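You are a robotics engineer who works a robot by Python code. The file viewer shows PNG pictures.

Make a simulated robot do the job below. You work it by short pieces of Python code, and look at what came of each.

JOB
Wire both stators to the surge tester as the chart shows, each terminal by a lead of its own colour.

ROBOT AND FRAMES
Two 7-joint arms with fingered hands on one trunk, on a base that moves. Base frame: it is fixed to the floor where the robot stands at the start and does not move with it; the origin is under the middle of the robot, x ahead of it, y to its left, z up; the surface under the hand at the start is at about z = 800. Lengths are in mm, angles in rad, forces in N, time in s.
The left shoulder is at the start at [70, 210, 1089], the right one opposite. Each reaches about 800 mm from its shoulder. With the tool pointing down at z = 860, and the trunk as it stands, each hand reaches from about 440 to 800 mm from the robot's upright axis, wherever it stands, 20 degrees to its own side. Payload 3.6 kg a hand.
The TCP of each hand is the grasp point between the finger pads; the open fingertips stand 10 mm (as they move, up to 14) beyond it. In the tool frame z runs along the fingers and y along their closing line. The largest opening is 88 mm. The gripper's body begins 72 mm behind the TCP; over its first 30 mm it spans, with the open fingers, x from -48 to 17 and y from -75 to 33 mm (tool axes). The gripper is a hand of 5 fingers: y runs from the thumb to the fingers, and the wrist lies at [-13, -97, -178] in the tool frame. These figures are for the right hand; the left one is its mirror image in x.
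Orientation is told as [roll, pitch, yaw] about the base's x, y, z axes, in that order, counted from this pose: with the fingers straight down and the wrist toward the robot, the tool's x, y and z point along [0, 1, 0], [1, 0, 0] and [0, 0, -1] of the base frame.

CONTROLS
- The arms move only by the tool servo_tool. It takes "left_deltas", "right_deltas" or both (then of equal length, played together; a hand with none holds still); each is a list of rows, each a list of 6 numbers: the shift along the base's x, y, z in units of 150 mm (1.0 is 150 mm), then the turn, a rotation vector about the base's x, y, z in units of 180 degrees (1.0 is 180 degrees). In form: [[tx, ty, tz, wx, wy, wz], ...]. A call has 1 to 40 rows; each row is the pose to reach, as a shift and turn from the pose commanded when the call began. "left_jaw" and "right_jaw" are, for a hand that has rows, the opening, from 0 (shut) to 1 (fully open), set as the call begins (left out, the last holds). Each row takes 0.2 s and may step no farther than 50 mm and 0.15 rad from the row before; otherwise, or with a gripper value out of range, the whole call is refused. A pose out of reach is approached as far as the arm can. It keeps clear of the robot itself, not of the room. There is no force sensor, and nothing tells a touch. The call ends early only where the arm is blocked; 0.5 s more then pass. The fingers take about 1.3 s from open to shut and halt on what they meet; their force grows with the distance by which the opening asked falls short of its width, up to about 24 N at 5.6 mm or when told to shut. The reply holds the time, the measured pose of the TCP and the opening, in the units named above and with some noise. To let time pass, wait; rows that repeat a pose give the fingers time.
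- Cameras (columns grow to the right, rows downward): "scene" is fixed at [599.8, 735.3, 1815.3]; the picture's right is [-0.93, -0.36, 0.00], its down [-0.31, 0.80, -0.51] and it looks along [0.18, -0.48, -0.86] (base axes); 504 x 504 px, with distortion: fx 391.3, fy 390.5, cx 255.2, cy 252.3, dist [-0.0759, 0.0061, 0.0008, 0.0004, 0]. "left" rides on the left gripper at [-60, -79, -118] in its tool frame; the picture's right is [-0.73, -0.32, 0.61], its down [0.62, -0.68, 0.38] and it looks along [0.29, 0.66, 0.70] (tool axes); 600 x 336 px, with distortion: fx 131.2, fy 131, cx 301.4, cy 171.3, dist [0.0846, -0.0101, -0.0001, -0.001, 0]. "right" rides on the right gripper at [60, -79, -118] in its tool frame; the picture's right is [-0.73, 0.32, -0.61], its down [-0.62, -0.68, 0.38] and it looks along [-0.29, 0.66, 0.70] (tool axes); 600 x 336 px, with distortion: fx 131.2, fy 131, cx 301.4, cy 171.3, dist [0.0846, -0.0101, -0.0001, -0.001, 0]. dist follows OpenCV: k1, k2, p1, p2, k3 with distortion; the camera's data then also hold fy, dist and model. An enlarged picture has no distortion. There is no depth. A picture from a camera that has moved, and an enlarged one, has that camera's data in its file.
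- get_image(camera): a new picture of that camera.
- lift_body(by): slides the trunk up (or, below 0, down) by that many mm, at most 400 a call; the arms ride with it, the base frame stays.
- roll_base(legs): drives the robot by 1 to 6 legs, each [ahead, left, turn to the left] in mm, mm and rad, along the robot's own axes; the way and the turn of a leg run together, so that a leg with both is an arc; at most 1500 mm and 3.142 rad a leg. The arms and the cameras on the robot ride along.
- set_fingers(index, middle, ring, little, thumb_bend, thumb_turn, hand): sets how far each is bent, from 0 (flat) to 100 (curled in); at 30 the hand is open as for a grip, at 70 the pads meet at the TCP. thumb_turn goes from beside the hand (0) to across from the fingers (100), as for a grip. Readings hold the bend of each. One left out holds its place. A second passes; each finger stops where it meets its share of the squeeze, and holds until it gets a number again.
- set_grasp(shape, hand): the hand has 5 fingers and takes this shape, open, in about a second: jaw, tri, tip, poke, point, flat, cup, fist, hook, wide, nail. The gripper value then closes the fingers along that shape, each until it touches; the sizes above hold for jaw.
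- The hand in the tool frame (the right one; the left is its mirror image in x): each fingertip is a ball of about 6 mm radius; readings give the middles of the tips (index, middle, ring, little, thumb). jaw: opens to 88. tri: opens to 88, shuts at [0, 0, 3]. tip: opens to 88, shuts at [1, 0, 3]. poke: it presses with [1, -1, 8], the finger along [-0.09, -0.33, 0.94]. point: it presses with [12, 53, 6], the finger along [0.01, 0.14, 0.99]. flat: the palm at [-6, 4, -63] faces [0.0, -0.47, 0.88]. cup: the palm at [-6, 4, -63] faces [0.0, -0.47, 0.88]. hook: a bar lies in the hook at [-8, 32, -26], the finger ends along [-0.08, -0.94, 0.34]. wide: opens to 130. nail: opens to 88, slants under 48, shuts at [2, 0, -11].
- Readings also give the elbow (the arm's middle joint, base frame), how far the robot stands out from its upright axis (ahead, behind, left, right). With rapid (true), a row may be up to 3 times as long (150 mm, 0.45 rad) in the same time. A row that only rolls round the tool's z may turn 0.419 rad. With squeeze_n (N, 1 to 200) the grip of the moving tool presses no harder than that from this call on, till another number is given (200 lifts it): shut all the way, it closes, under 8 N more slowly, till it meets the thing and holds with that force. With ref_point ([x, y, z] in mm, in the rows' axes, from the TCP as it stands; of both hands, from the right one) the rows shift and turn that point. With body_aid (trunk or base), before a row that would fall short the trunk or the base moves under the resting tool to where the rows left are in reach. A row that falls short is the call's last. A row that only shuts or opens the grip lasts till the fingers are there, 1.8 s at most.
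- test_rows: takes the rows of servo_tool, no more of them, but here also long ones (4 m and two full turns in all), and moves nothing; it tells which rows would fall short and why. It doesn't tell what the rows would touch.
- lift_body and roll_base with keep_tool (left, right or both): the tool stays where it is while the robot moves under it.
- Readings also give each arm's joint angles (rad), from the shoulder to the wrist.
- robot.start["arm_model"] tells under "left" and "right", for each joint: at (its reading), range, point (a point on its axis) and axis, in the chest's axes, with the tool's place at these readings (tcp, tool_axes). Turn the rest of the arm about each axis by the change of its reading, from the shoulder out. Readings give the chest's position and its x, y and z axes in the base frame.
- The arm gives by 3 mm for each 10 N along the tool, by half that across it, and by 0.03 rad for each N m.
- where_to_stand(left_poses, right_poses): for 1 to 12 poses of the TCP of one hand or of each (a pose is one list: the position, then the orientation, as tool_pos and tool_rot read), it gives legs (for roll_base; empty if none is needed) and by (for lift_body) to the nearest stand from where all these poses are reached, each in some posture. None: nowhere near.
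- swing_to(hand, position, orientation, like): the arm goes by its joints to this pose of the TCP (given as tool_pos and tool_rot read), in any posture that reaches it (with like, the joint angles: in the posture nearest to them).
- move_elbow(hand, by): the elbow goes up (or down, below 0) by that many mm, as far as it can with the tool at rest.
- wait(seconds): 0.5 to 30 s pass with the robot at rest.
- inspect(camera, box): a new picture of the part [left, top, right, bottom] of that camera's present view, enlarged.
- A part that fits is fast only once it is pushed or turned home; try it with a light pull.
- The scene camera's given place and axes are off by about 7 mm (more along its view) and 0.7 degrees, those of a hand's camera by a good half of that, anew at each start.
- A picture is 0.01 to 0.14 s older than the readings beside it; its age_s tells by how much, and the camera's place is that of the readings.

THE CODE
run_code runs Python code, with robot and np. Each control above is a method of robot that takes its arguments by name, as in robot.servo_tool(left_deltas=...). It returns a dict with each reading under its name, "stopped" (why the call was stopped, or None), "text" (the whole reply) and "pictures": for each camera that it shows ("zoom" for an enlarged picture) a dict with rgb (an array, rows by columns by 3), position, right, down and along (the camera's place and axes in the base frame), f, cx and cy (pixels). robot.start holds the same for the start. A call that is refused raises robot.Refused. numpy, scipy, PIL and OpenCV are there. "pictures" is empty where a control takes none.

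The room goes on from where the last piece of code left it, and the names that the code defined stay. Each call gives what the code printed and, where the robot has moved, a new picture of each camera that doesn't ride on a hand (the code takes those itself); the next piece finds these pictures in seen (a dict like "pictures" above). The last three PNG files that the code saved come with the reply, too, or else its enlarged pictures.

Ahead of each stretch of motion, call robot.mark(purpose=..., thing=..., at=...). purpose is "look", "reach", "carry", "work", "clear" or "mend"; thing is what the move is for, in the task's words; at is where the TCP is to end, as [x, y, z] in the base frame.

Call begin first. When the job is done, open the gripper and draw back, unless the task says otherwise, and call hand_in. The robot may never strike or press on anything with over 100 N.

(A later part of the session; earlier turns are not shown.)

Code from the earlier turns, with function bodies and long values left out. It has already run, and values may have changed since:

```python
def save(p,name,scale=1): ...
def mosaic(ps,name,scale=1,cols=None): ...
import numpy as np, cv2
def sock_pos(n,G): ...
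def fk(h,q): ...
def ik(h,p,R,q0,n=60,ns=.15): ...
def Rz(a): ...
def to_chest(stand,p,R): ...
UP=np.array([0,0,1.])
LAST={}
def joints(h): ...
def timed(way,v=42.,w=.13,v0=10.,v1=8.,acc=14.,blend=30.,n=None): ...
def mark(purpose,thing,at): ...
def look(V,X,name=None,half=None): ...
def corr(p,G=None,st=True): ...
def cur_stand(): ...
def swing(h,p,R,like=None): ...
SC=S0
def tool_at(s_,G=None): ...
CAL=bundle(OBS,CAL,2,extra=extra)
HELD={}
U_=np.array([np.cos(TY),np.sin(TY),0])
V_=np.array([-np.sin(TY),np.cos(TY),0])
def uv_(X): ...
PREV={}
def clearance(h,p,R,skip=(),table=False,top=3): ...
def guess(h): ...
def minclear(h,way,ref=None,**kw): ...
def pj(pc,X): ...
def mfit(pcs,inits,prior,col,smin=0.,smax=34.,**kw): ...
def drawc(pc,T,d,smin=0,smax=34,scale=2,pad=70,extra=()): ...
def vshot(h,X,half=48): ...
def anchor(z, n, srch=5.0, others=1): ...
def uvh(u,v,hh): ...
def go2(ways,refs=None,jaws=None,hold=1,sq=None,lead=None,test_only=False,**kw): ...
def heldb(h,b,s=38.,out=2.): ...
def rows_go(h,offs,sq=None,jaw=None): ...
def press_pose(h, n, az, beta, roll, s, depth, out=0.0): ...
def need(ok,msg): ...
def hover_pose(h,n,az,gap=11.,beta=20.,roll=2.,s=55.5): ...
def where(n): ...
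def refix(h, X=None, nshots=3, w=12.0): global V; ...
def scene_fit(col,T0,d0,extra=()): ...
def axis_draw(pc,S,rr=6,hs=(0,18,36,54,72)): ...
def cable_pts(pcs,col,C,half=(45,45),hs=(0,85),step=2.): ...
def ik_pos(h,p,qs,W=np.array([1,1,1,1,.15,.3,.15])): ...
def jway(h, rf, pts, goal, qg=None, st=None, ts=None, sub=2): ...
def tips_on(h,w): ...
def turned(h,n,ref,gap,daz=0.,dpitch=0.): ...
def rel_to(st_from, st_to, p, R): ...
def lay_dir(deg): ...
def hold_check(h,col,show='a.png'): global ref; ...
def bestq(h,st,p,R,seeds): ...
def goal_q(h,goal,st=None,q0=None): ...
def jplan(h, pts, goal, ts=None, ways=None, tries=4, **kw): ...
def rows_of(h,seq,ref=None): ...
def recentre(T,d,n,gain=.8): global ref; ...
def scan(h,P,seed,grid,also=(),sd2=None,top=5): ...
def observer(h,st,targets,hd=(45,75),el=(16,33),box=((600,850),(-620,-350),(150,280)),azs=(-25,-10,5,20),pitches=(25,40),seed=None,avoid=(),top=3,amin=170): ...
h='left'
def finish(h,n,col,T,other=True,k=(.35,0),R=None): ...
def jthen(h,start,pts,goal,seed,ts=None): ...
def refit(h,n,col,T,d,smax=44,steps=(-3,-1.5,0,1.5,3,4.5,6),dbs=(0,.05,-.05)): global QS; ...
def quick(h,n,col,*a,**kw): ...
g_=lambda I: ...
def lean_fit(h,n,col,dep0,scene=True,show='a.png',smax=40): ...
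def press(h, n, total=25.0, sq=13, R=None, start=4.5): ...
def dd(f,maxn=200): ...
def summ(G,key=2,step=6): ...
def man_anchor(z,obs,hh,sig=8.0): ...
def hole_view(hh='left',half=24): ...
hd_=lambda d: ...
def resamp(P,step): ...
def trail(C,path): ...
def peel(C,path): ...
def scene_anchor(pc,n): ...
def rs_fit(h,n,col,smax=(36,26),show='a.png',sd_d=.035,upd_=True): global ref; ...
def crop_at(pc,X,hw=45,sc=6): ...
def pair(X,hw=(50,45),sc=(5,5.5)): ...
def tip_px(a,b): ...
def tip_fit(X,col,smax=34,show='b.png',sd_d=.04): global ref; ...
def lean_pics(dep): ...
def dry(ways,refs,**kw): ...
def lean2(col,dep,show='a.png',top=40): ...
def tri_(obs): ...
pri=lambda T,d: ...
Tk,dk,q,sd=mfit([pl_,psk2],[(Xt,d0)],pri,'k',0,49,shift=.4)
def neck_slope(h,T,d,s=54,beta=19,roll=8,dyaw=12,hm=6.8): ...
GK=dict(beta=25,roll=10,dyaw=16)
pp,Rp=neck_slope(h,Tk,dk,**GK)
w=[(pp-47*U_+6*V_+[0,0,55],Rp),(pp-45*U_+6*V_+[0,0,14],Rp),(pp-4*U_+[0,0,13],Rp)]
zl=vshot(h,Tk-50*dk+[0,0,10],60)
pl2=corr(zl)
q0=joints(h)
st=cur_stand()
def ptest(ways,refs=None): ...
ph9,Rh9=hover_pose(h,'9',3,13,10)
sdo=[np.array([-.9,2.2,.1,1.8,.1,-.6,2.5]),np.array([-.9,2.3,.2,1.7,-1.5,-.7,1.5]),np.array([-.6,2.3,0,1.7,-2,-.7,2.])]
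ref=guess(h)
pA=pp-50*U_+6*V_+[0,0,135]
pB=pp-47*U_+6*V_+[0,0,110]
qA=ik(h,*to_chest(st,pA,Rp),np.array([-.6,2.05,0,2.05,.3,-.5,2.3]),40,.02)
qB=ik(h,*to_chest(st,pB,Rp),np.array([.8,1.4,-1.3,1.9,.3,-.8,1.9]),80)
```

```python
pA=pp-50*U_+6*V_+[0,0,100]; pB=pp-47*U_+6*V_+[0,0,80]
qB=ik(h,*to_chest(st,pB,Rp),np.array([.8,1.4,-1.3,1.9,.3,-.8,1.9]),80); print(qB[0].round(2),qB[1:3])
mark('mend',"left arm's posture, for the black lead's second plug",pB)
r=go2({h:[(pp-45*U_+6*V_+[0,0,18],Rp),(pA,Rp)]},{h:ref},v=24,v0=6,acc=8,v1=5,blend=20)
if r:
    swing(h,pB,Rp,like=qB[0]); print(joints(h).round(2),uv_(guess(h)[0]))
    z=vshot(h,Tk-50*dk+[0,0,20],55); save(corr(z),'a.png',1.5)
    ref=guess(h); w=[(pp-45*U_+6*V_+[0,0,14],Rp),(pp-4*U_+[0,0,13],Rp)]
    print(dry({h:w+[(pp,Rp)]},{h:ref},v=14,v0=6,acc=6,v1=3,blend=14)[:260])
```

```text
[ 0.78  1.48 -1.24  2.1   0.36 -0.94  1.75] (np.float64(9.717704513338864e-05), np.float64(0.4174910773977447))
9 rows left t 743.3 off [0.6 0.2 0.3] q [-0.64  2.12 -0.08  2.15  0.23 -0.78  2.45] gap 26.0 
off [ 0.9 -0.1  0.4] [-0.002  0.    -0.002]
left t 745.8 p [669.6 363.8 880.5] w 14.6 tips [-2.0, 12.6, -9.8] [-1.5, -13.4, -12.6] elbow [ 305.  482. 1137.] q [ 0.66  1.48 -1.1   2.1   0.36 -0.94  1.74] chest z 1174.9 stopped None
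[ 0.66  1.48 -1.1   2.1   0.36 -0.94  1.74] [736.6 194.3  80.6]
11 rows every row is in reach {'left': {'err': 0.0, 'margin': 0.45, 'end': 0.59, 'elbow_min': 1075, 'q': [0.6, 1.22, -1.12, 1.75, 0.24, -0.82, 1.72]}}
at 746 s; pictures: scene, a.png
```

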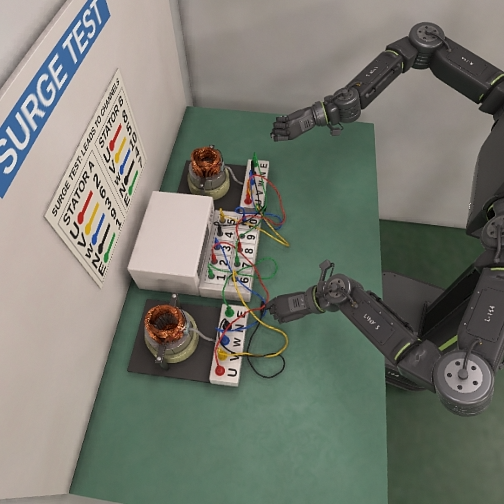

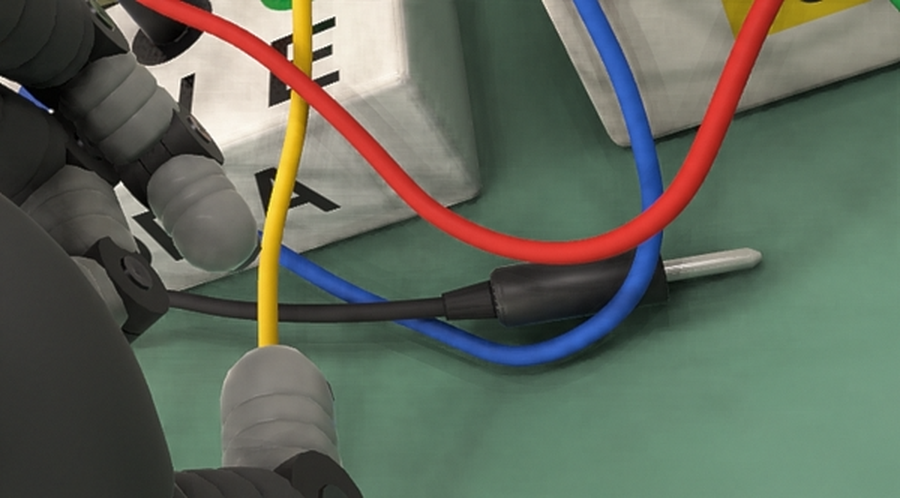

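```python
refix('left',sock_pos('AE',CAL))
def kfit(T0,d0,half=58,show='a.png',scene=None):
    global ref
    z=vshot(h,T0-42*d0,half); pc=corr(z); ref=tool_at(z['station'])
    pri=lambda T,d: np.r_[(T-T0)/np.array([3,3,1.5]),(d-d0)/.04]
    inits=[(T0+o,d0) for o in [np.zeros(3)]+[s*2.5*a for a in (U_,V_,UP) for s in (1,-1)]]
    T,d,q,sd=mfit([pc]+([scene] if scene is not None else []),inits,pri,'k',0,49,shift=.4)
    print('  tip',uv_(T),'neck',uv_(T-54*d),hd_(d),'slope',np.degrees(np.arcsin(-d[2])).round(1),'q',np.round(q,2),'sd',sd.round(2))
    mosaic([drawc(pc,T,d,0,49,scale=2,pad=80)],show); return T,d,q
T,d,q=kfit(Tk,dk,show='b.png')
need(q[0]>.4,'fit')
pp,Rp=neck_slope(h,T,d,**GK)
w=[(pp-45*U_+6*V_+[0,0,14],Rp),(pp-4*U_+[0,0,13],Rp)]
mark('reach',"black lead's second plug",pp)
r=go2({h:w},{h:ref},v=14,w=.1,v0=6,acc=6,v1=3,blend=14)
T,d,q=kfit(T,d)
save(look(SC,Tk-50*dk+[0,0,20],half=26),'c.png',1.3)
```

```text
base off [2.3489 4.1818 0.0019] hand [ 0.005 -0.019 -3.569 -0.     0.002  0.   ] ['2', '3', '4', '5', '6', '7', '8', '9', 'AE', 'AN'] rms 0.45
  tip [782.3 134.4   1.7] neck [779.6 186.8  14.5] -87.0 slope 13.8 q [0.42] sd [0.8  0.34 1.23]
10 rows left t 747.9 off [ 0.8 -2.  -0.4] q [ 0.72  1.27 -1.23  1.82  0.27 -0.86  1.75] gap 26.0 
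  tip [782.6 134.9   2.2] neck [780.3 187.1  15.6] -87.5 slope 14.3 q [0.41] sd [0.54 0.32 0.86]
at 748 s; pictures: scene, b.png, a.png, c.png
```

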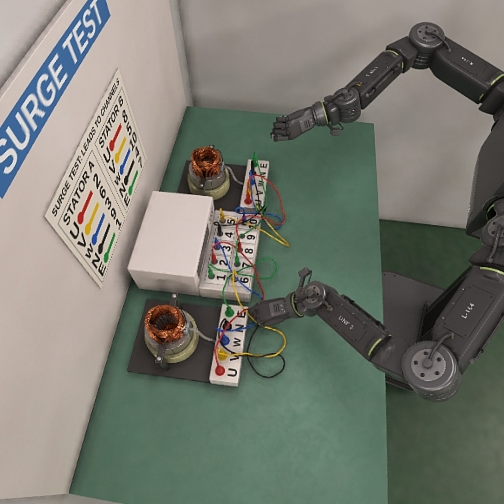

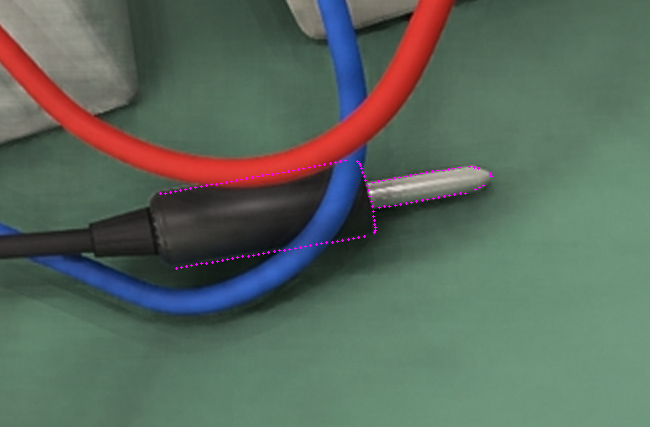

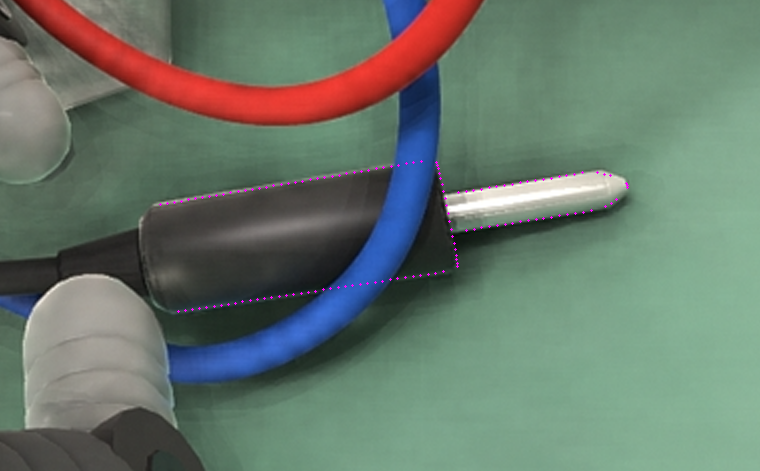

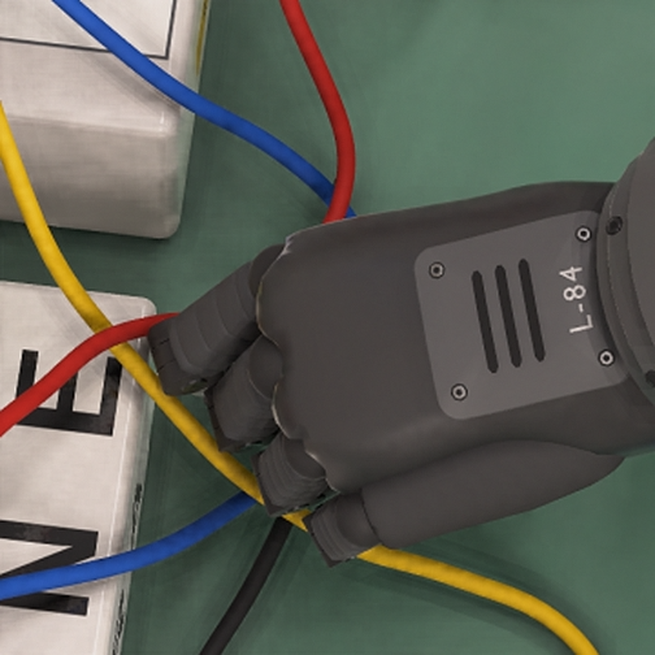

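```python
GK=dict(beta=25,roll=22,dyaw=18)
pp,Rp=neck_slope(h,T,d,**GK); pq=pp-3.3*Rp[:,1]
print(uv_(pq),clearance(h,pq,Rp,table=True,top=5))
p,R=ref; pipw=lambda p,R: uv_(p+R@np.array([-1,34,-26.])); print(pipw(p,R),pipw(pq+[0,0,5],Rp),pipw(pq,Rp))
w=[(pq+[0,0,10]-.8*U_,Rp),(pq+[0,0,5],Rp)]
r=go2({h:w},{h:ref},v=5,w=.07,v0=3,acc=3,v1=2,blend=3)
T,d,q=kfit(T,d)
save(look(SC,Tk-50*dk+[0,0,20],half=26),'c.png',1.3)
```

```text
[782.1 188.6   5.2] [(1.3, 'tip_', 'table'), (4.6, 'ttip', 'table'), (11.2, 'ipip', 'blkA'), (12.1, 'itip', 'table'), (14.1, 'mpip', 'blkA')]
[804.7 201.   49.5] [801.3 199.9  46.8] [801.3 199.9  41.8]
6 rows left t 749.3 off [-0.4  0.5 -1.5] q [ 0.6   1.22 -1.22  1.83 -0.14 -0.98  2.  ] gap 26.0 
  tip [781.3 133.    3.4] neck [778.  185.   17.8] -86.4 slope 15.5 q [0.36] sd [0.87 0.49 0.91]
at 749 s; pictures: scene, a.png, c.png
```

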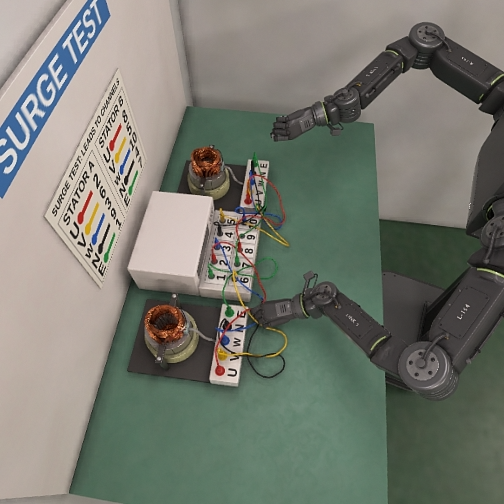

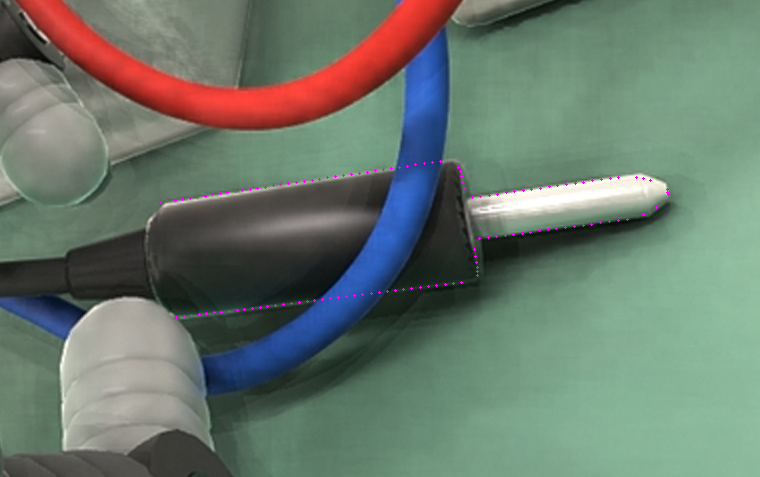

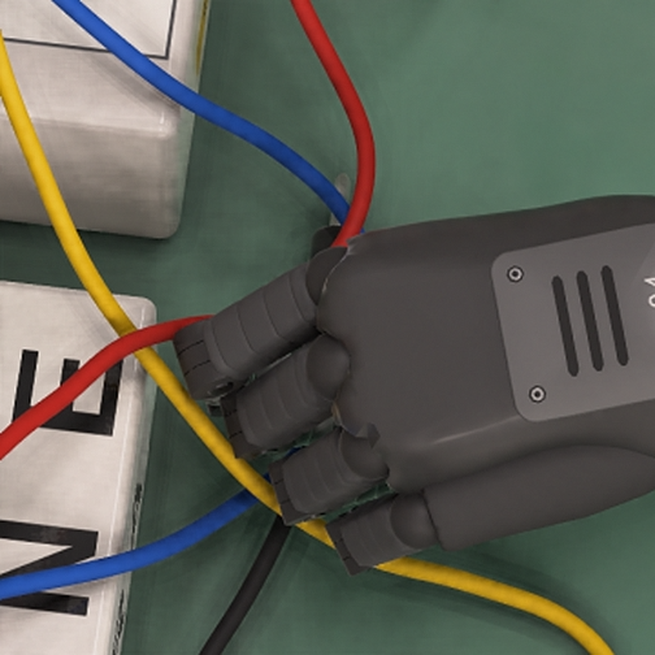

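```python
refix('left',sock_pos('6',CAL))
z=vshot(h,Tk-42*dk,58); pc=corr(z); ref=tool_at(z['station'])
psn=corr(look(SC,Tk-20*dk,half=14))
pri=lambda T,d: np.r_[(T-Tk)/np.array([3,3,.3]),(d-dk)/.04]
T,d,q,sd=mfit([pc],[(Tk+o,dk) for o in [np.zeros(3)]+[s*2*a for a in (U_,V_) for s in (1,-1)]],pri,'k',0,49)
print('tip',uv_(T),'neck',uv_(T-54*d),hd_(d),np.degrees(np.arcsin(-d[2])).round(1),np.round(q,2))
I=drawc(pc,T,d,0,49,scale=2,pad=80)
J=pc['rgb'].copy(); tp=np.array(LAST['left_fingertips']); p,R=ref
for k in (0,4):
    X=p+R@tp[k]; u=pj(pc,X[None])[0]; cv2.circle(J,tuple(np.round(u).astype(int)),int(6*pc['f']/((X-pc['position'])@pc['along'])),(0,255,255),1)
for s_ in (50,61):
    u=pj(pc,(T-s_*d)[None])[0]; cv2.circle(J,tuple(np.round(u).astype(int)),2,(255,0,255),-1)
mosaic([I,drawc(psn,T,d,0,26,scale=2,pad=40)],'a.png'); mosaic([J],'b.png',1.7)
pp,Rp=neck_slope(h,T,d,**GK); print('to go',((pp-3.3*Rp[:,1]-p)@np.c_[U_,V_,UP]).round(1))
```

```text
base off [2.2374 5.383  0.0021] hand [-0.001  0.012 -4.668 -0.     0.001 -0.   ] ['6', '8', 'AE'] rms 0.05
tip [782.5 134.7   1.6] neck [779.3 186.8  15.3] -86.5 14.7 [0.38]
to go [-1.3 -1.  -4. ]
at 749 s; pictures: a.png, b.png
```

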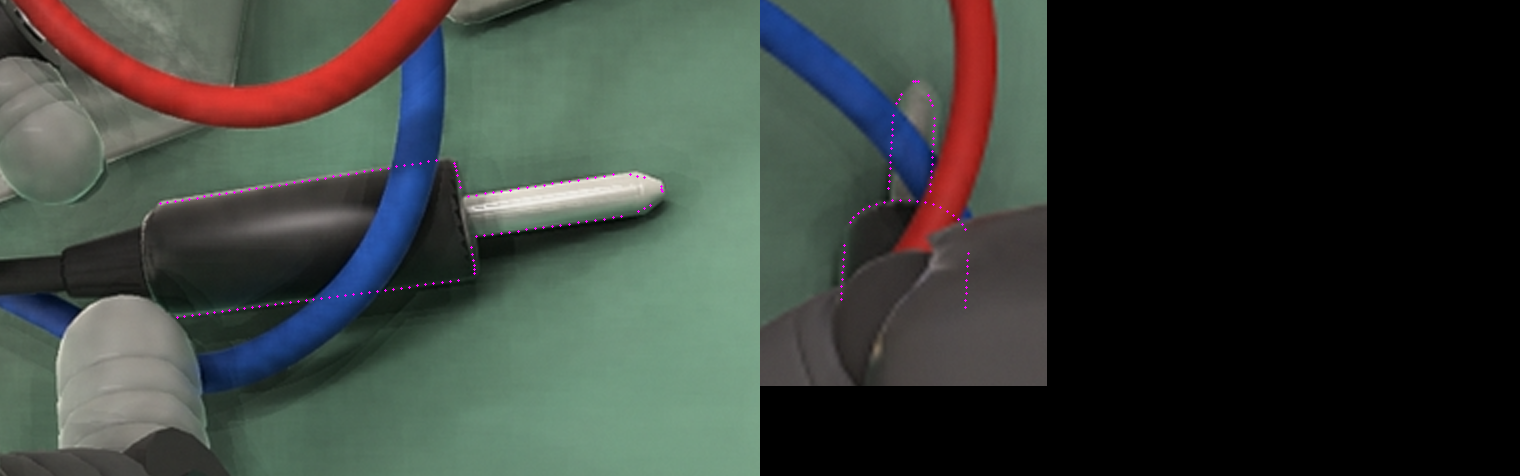

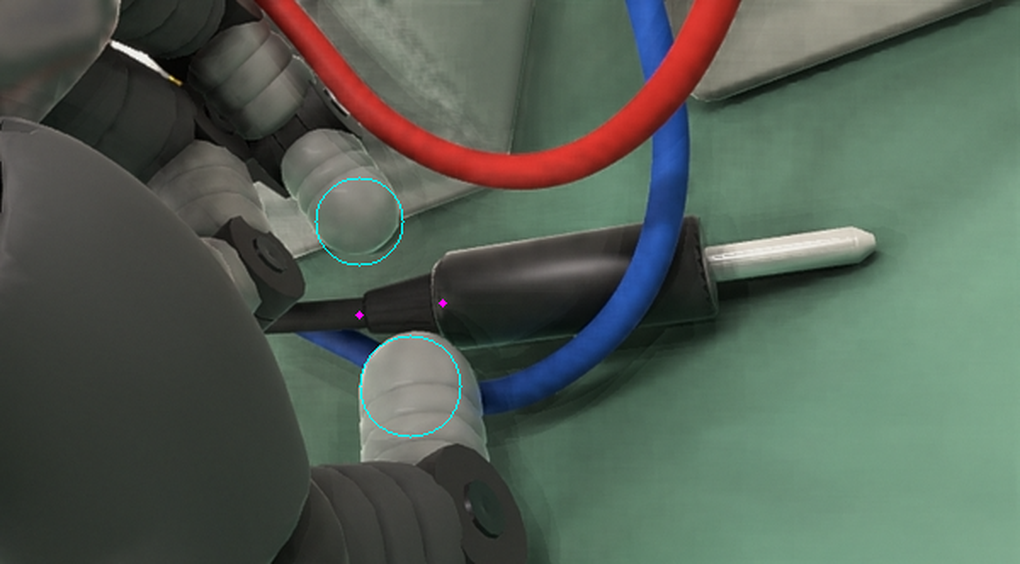

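```python
e=pp-3.0*Rp[:,1]-p+[0,0,-.4]
m=rows_go(h,[e*.6,e])
z=vshot(h,Tk-42*dk,58); p1=corr(z)
m=rows_go(h,[[0,0,0.]],sq=6,jaw=0)
z=vshot(h,Tk-42*dk,58); p2=corr(z); ref=tool_at(z['station'])
mosaic([p1,p2],'a.png',1.6,cols=1)
```

```text
t 749.9 asked [-0.8 -1.1 -4.3] moved [-0.4 -2.2 -3. ] thumb [-1.5, -13.4, -12.6] gap 26.0 
  t 751.3 asked [0. 0. 0.] moved [-0.   0.2  0. ] thumb [-2.2, -8.8, -12.2] gap 13.4
at 751 s; pictures: scene, a.png
```

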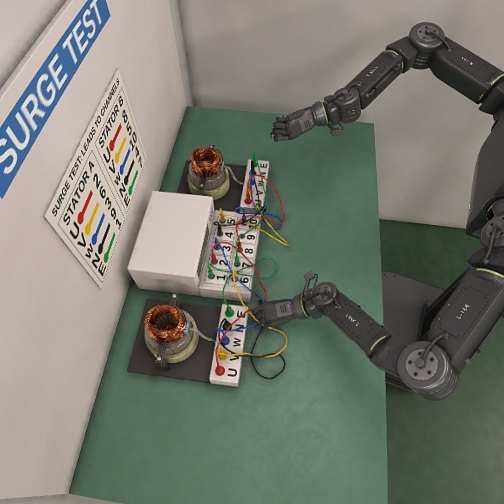

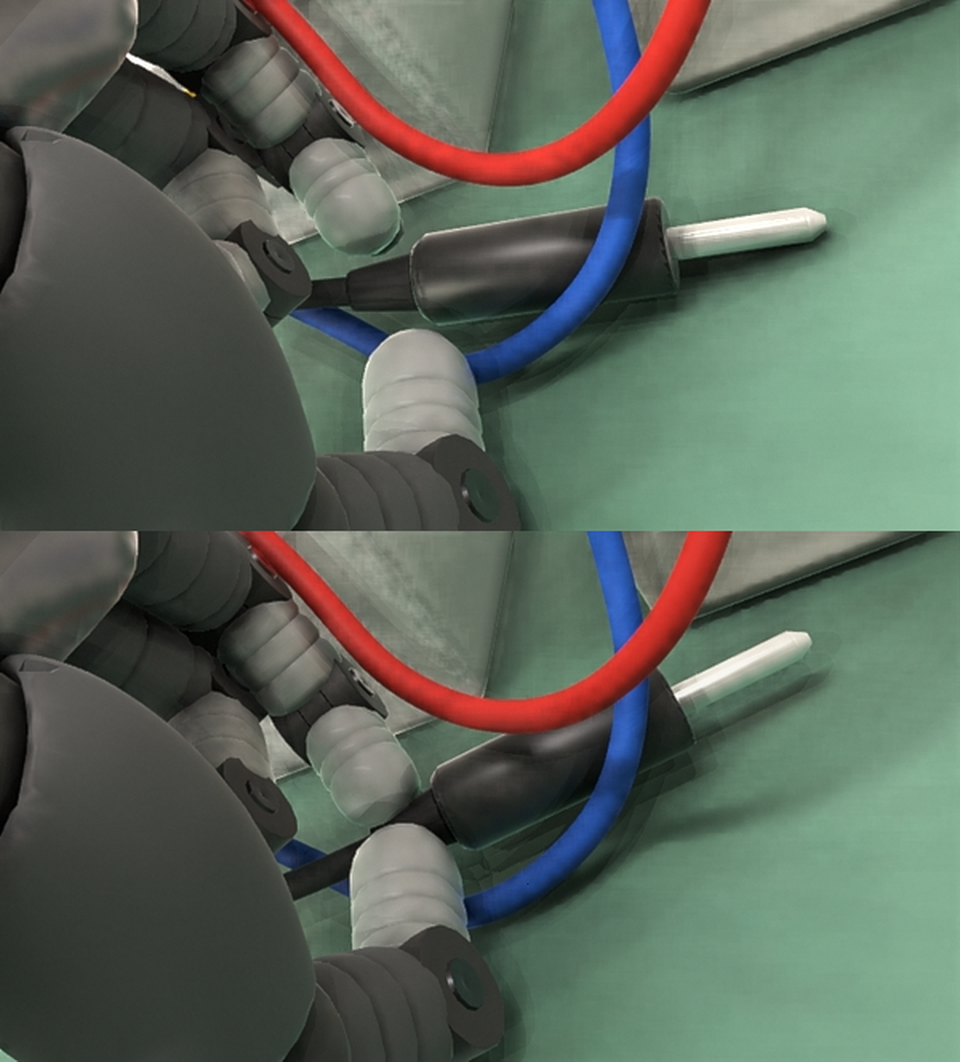

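```python
n='9'; S=sock_pos(n,CAL)
HELD[h]=heldb(h,20,56.5,1.0)
print(hold_check(h,'k',show='a.png'))
p,R=ref; Tw,dw=p+R@HELD[h][0],R@HELD[h][1]; print(uv_(Tw),hd_(dw),np.degrees(np.arcsin(-dw[2])).round(1))
```

```text
hold {'beta': 17.5, 'skew': -2.2, 's': 57.5, 'out': 1.2, 'y': -2.2, 'gap': 13.4} [0.42]
({'beta': 17.5, 'skew': -2.2, 's': 57.5, 'out': 1.2, 'y': -2.2, 'gap': 13.4}, 0.41755025017124764)
[796.4 134.3   7.1] -68.6 6.8
at 751 s; pictures: a.png
```

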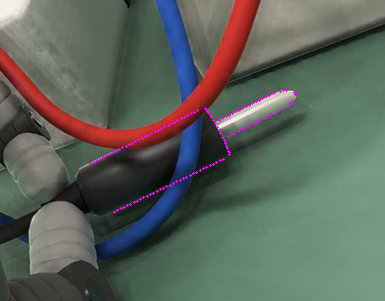

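```python
mark('carry',"black lead's second plug, to "+where(n),S+[0,0,38])
uvz_=lambda a,b,c: a*U_+b*V_+np.array([0,0,c])
w=[(p+uvz_(-10,28,5),R),(p+uvz_(-24,35,13),R),(p+uvz_(-62,28,17),R)]
print(minclear(h,w,ref))
r=go2({h:w},{h:ref},sq=11,v=11,v0=4,acc=4,v1=4,blend=8)
hold_check(h,'k',show='a.png')
z=vshot(h,ref[0]+ref[1]@HELD[h][0],100); save(corr(z),'b.png',1.6)
save(look(SC,uvh(780,230,30),half=52),'c.png',1.7)
```

```text
((16.4, 'ipip', 'blkA', 0), 7)
11 rows left t 753.7 off [-0.8 -0.  -2.5] q [ 0.48  1.42 -1.23  2.05 -0.23 -1.03  2.15] gap 12.9 
  hold {'beta': 6.1, 'skew': 0.4, 's': 57.6, 'out': 2.7, 'y': -1.6, 'gap': 12.9} [0.56]
at 754 s; pictures: scene, a.png, b.png, c.png
```

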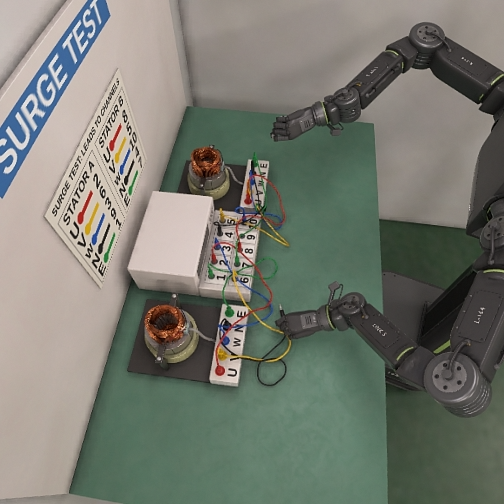

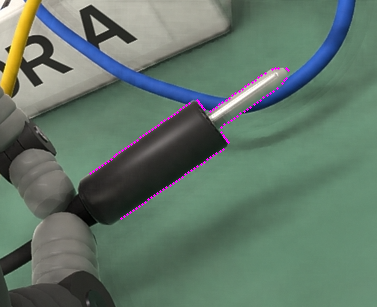

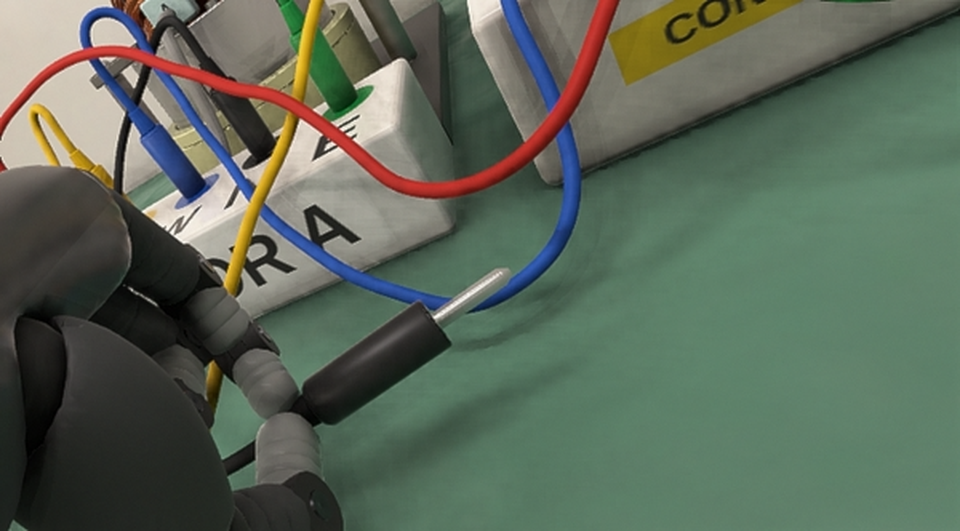

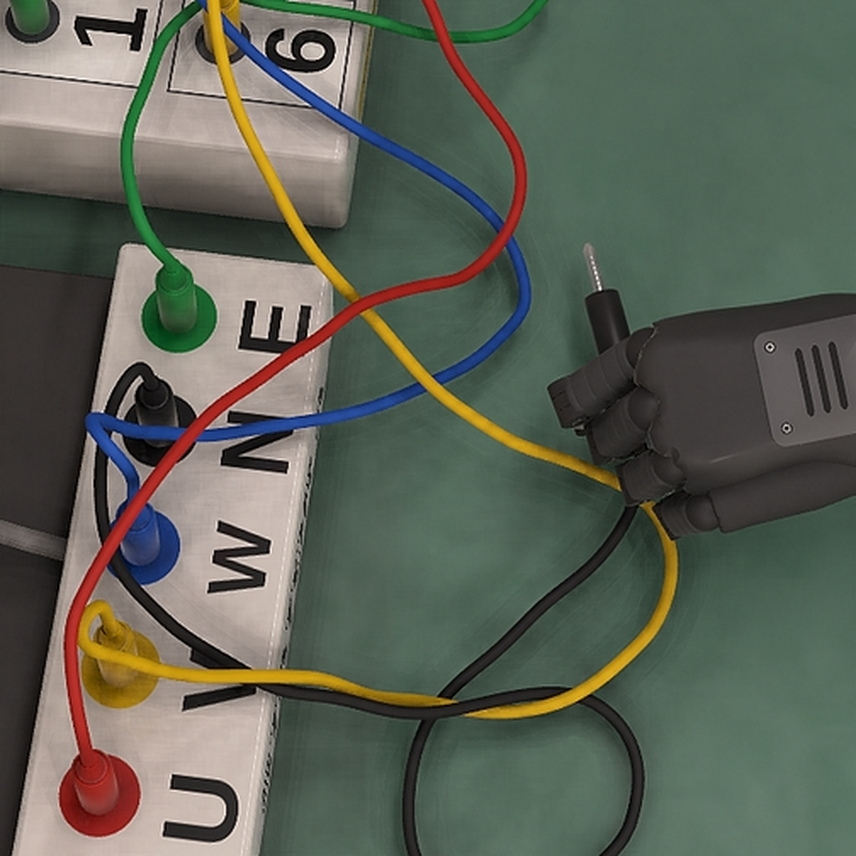

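```python
p,R=ref
w=[(uvh(712,150,55),Rz(np.radians(-14))@R),(uvh(712,45,78),Rz(np.radians(-28))@R)]
print(uv_(p),minclear(h,w,ref,table=True),tips_on(h,w))
r=go2({h:w},{h:ref},v=20,w=.1,v0=5,acc=5,v1=6)
if r:
    ref=w[-1]
    hold_check(h,'k',show='a.png')
    save(look(SC,uvh(790,240,40),half=58),'b.png',1.8)
```

```text
[718.4 218.8  21.8] ((22.6, 'tip_', 'table', 0), 16) [[713.0, 91.0, 67.0], [698.0, -12.0, 90.0]]
13 rows left t 756.8 off [ 1.3 -0.7 -1.1] q [ 0.7   1.24 -1.24  2.21 -0.05 -0.92  1.68] gap 12.9 
  hold {'beta': 1.4, 'skew': -4.5, 's': 57.5, 'out': 1.2, 'y': -1.6, 'gap': 12.9} [0.37]
at 757 s; pictures: scene, a.png, b.png
```

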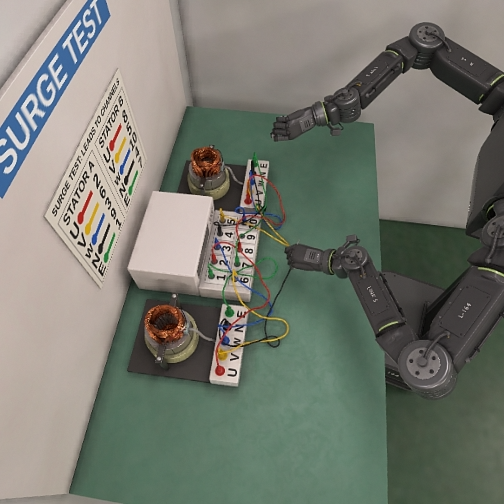

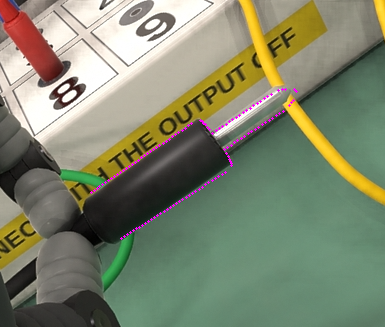

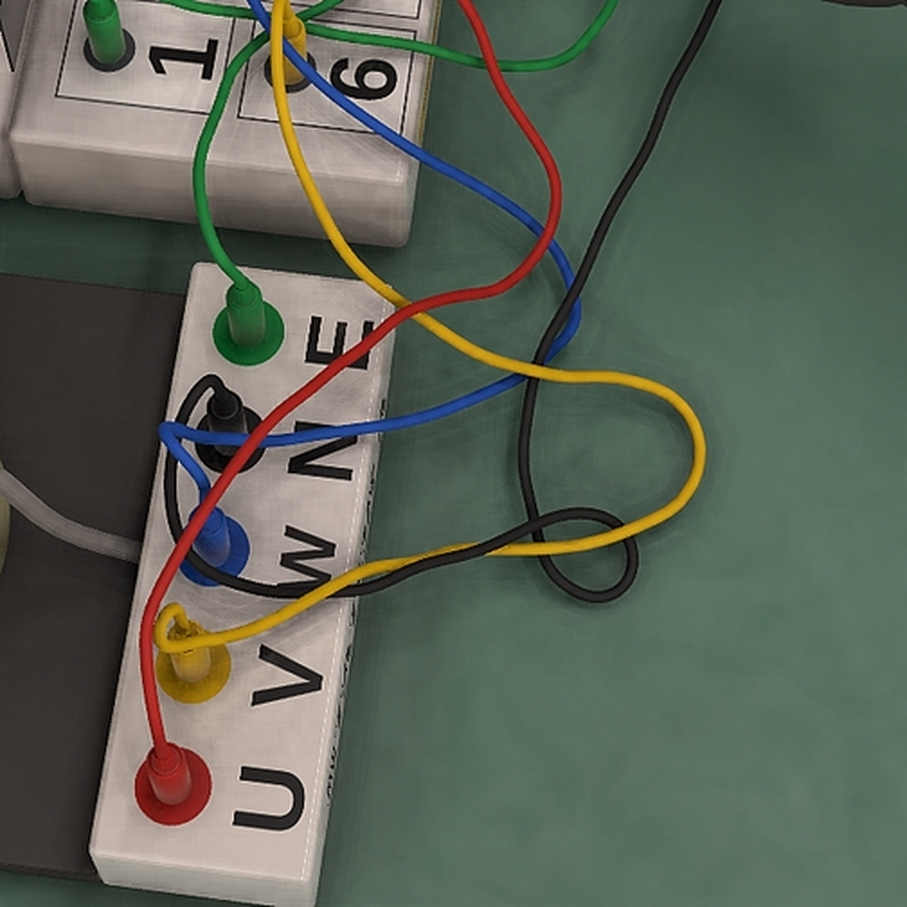

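```python
from scipy.spatial.transform import Rotation as Rot
p,R=ref; Tt,dt=HELD[h]
def tilt(R,deg):
    for sg in (1,-1):
        R2=R@Rot.from_rotvec([0,sg*np.radians(deg),0]).as_matrix()
        if (R@dt)@R2[:,2]>(R@dt)@R[:,2]: return R2
R2=Rz(np.radians(-6))@tilt(R,12)
w=[(uvh(738,-45,88),R2)]
print(tips_on(h,w),minclear(h,w,ref)); 
r=go2({h:w},{h:ref},v=13,w=.08,v0=5,acc=4,v1=3)
if r:
    ref=w[-1]
    hold_check(h,'k',show='a.png')
    save(look(SC,uvh(800,170,50),half=66),'b.png',1.9)
```

```text
[[709.0, -91.0, 115.0]] ((70.8, 'rpip', 'panel', 7), 8)
11 rows left t 759.2 off [-1.2 -1.7 -2.7] q [ 0.8   1.04 -1.25  2.04  0.06 -0.69  1.63] gap 12.9 
  hold {'beta': 6.6, 'skew': 1.3, 's': 57.5, 'out': 2.8, 'y': -1.6, 'gap': 12.9} [0.54]
at 759 s; pictures: scene, a.png, b.png
```

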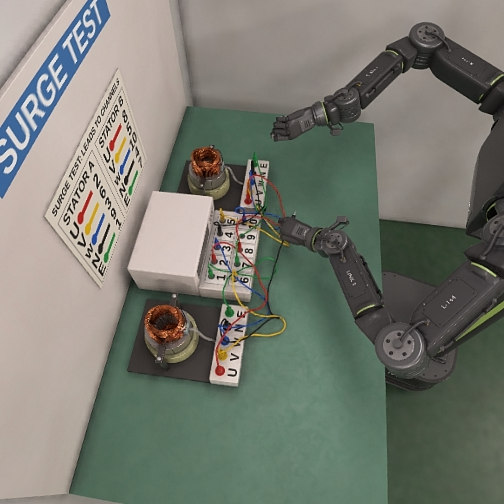

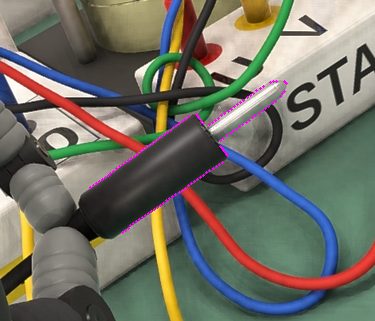

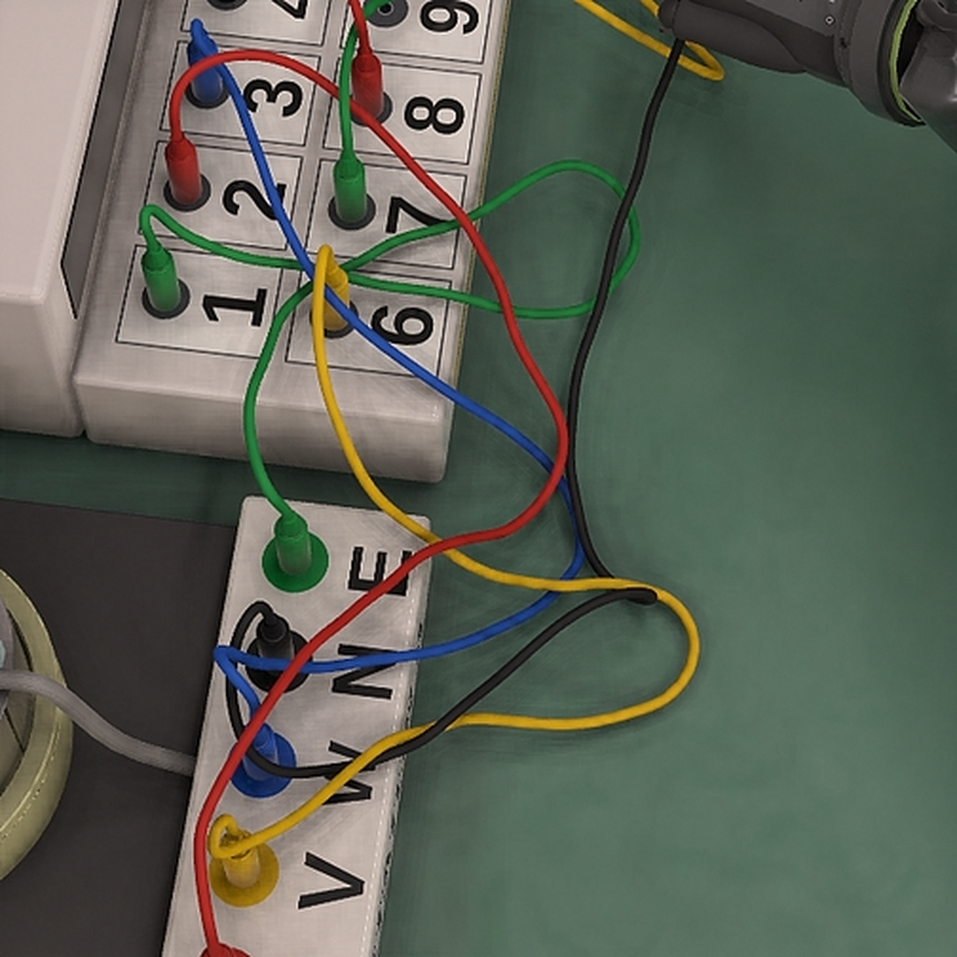

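```python
zr=vshot('right',S+[0,0,35],42); pr_,g_2=anchor(zr,n,srch=9.0,others=2); print(g_2,CAL['st:'+zr['station']].round(2))
if g_2: PREV['right']=CAL['st:'+zr['station']].copy()
ps_=corr(look(SC,S+[0,0,35],half=26))
for c in 'gry':
    G=cable_pts([pr_,ps_],c,S,half=(55,40),hs=(0,110),step=1.0); print(c); summ(G,1,8)
mosaic([axis_draw(pr_,S)],'a.png',1.7); mosaic([axis_draw(ps_,S)],'b.png',1.6)
```

```text
[('9', 0.07)] [ 4.25 -3.09 -2.36 -0.   -0.    0.  ]
g
   [-43. -37.  32.] [ 6.  2. 36.] 515
   [-39. -28.  34.] [ 8.  2. 38.] 285
   [-33. -21.  30.] [ 9.  2. 32.] 303
   [-25. -13.  25.] [ 5.  2. 22.] 298
   [-20.  -5.  23.] [2. 2. 3.] 209
   [-14.   4.  27.] [2. 2. 3.] 199
   [-9. 11. 32.] [2. 2. 3.] 189
   [-11.  20.  48.] [12.  2. 16.] 325
   [-10.  28.  57.] [12.  2. 15.] 668
   [ 1. 35. 39.] [11.  2. 25.] 1127
   [-0. 40. 49.] [10.  0. 26.] 61
r
   [-15. -36.  50.] [16.  2.  3.] 282
   [-28. -28.  61.] [23.  2.  7.] 730
   [-17. -20.  67.] [20.  2. 11.] 1287
   [ -1. -12.  57.] [19.  2. 27.] 2637
   [ 3. -5. 68.] [12.  2. 21.] 838
   [ 5.  3. 76.] [ 7.  2. 15.] 440
   [ 7. 11. 80.] [ 4.  2. 13.] 318
   [ 9. 20. 67.] [ 2.  2. 16.] 764
   [12. 27. 58.] [12.  2. 21.] 899
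   [ 6. 36. 37.] [14.  2. 28.] 628
   [-0. 40. 23.] [ 3.  0. 17.] 197
y
   [ -9. -36.  13.] [23.  1.  8.] 251
   [-39. -31.   5.] [0. 0. 1.] 7
at 759 s; pictures: a.png, b.png
```

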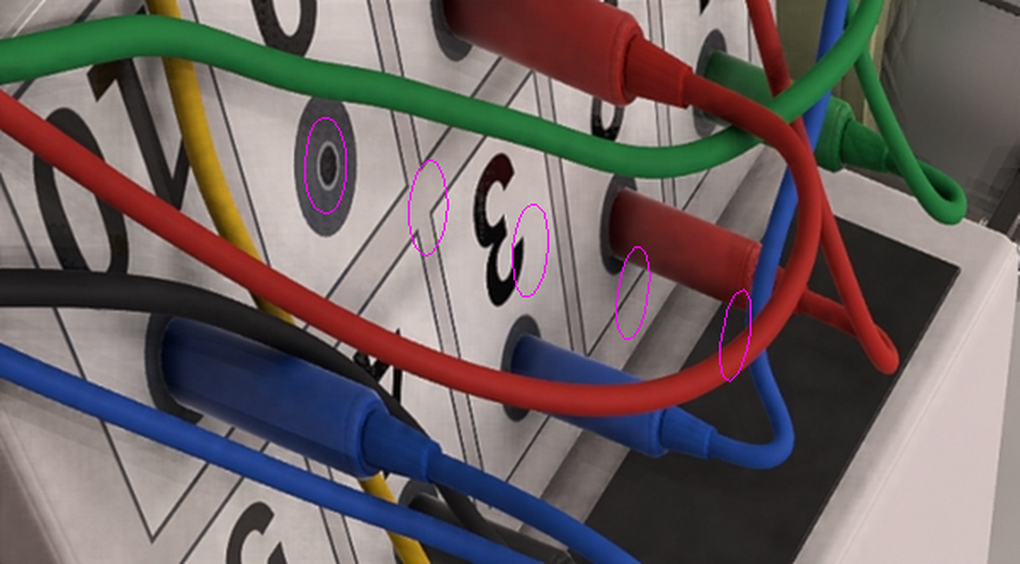

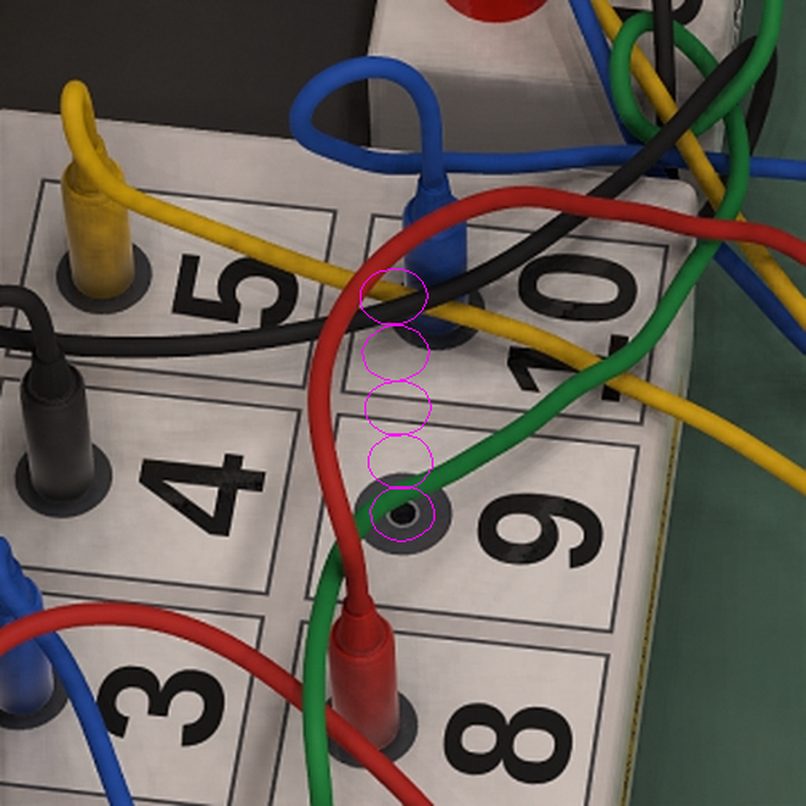

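```python
ph,Rh=hover_pose(h,n,3,13,11,s=57.5)
pre=ph-48*U_+[0,0,42]
for az in (-3,3,9):
    a=press_pose(h,n,az,8,2,57,18); print(az,clearance(h,a[0],a[1],skip=(n,)))
w=jplan(h,[uvh(765,-35,140)],(pre,Rh),ts=[.5])
print(tips_on(h,w))
for p_,R_ in w: print(uv_(p_).round(), uv_(p_+R_@np.array([-63,-87,-127.])).round(), uv_(p_+R_@np.array([35,24,-40.])).round(), uv_(p_+R_@np.array([-1,30,-26.])).round())
for ex in ([],[(ph+[0,0,30],Rh),(ph,Rh),(ph-[0,0,35],Rh)]): print(dry({h:w+ex},{h:ref},v=28,w=.11,v0=7,acc=8,v1=3))
```

```text
-3 [(9.2, 'tip_', '8'), (9.3, 'tip_', '8'), (10.1, 'tmcp', '8')]
3 [(8.4, 'ipip', '10'), (9.8, 'ipip', '10'), (9.9, 'tip_', '8')]
9 [(5.4, 'ipip', '10'), (7.3, 'ipip', '10'), (7.9, 'mpip', '10')]
  plan 19 rows, goal [ 0.83  0.99 -1.16  1.9  -0.32 -0.5   0.09] margin 0.46 0.61 clear (74.2, 'rpip', 'panel', 0)
[[715.0, -88.0, 112.0], [727.0, -73.0, 113.0], [767.0, -52.0, 110.0], [813.0, -26.0, 116.0]]
[750. -40. 113.] [597. -12. 170.] [768. -13. 161.] [758. -49. 151.]
[765. -35. 140.] [605.   8. 156.] [768. -26. 197.] [758. -55. 174.]
[796. -29. 157.] [641.  30. 139.] [781. -38. 213.] [778. -57. 179.]
[826. -24. 174.] [685.  55. 134.] [795. -48. 217.] [802. -55. 179.]
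22 rows every row is in reach {'left': {'err': 0.0, 'margin': 0.46, 'end': 0.61, 'elbow_min': 1053, 'q': [1.08, 1.02, -1.48, 1.9, -0.46, -0.56, 0.36]}}

25 rows every row is in reach {'left': {'err': 0.0, 'margin': 0.46, 'end': 0.99, 'elbow_min': 1031, 'q': [0.86, 0.84, -1.3, 1.52, -0.84, -0.37, 0.61]}}
at 759 s; pictures: scene
```

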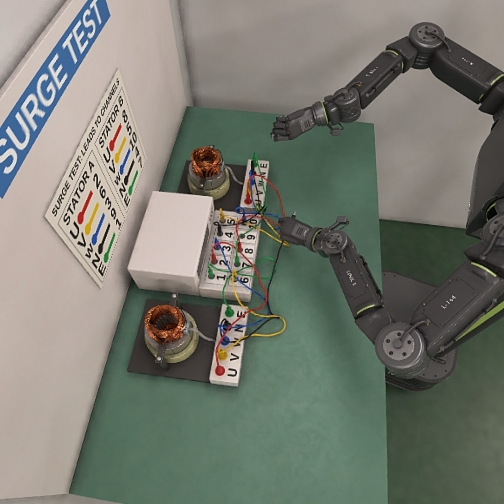

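```python
r=go2({h:w},{h:ref},v=24,w=.11,v0=7,acc=8,v1=3)
if r:
    ref=w[-1]
    hold_check(h,'k',show='c.png')
    zl=vshot(h,S+[0,0,35],70); zr=vshot('right',S+[0,0,40],40); zs=look(SC,uvh(810,130,60),half=72)
    for z_,hh in ((zl,'left'),(zr,'right')):
        pc_,g_2=anchor(z_,n,srch=9.0,others=2); print(hh,g_2,CAL['st:'+z_['station']].round(3))
        if g_2: PREV[hh]=CAL['st:'+z_['station']].copy()
    mosaic([axis_draw(corr(zl),S),axis_draw(corr(zr),S)],'a.png',1.6,cols=1); mosaic([axis_draw(corr(zs),S)],'b.png',1.8)
```

```text
21 rows left t 763.6 off [ 0.6  0.6 -0.5] q [ 1.2   1.04 -1.61  1.92 -0.47 -0.59  0.42] gap 12.9 
  hold {'beta': 4.0, 'skew': 3.5, 's': 57.5, 'out': 2.9, 'y': -1.7, 'gap': 12.9} [0.82]
left [('9', 0.03)] [ 0.389 -2.258 -3.027 -0.     0.001 -0.   ]
right [('9', 0.0)] [ 4.362 -3.214 -2.459 -0.    -0.     0.   ]
at 764 s; pictures: scene, c.png, a.png, b.png
```

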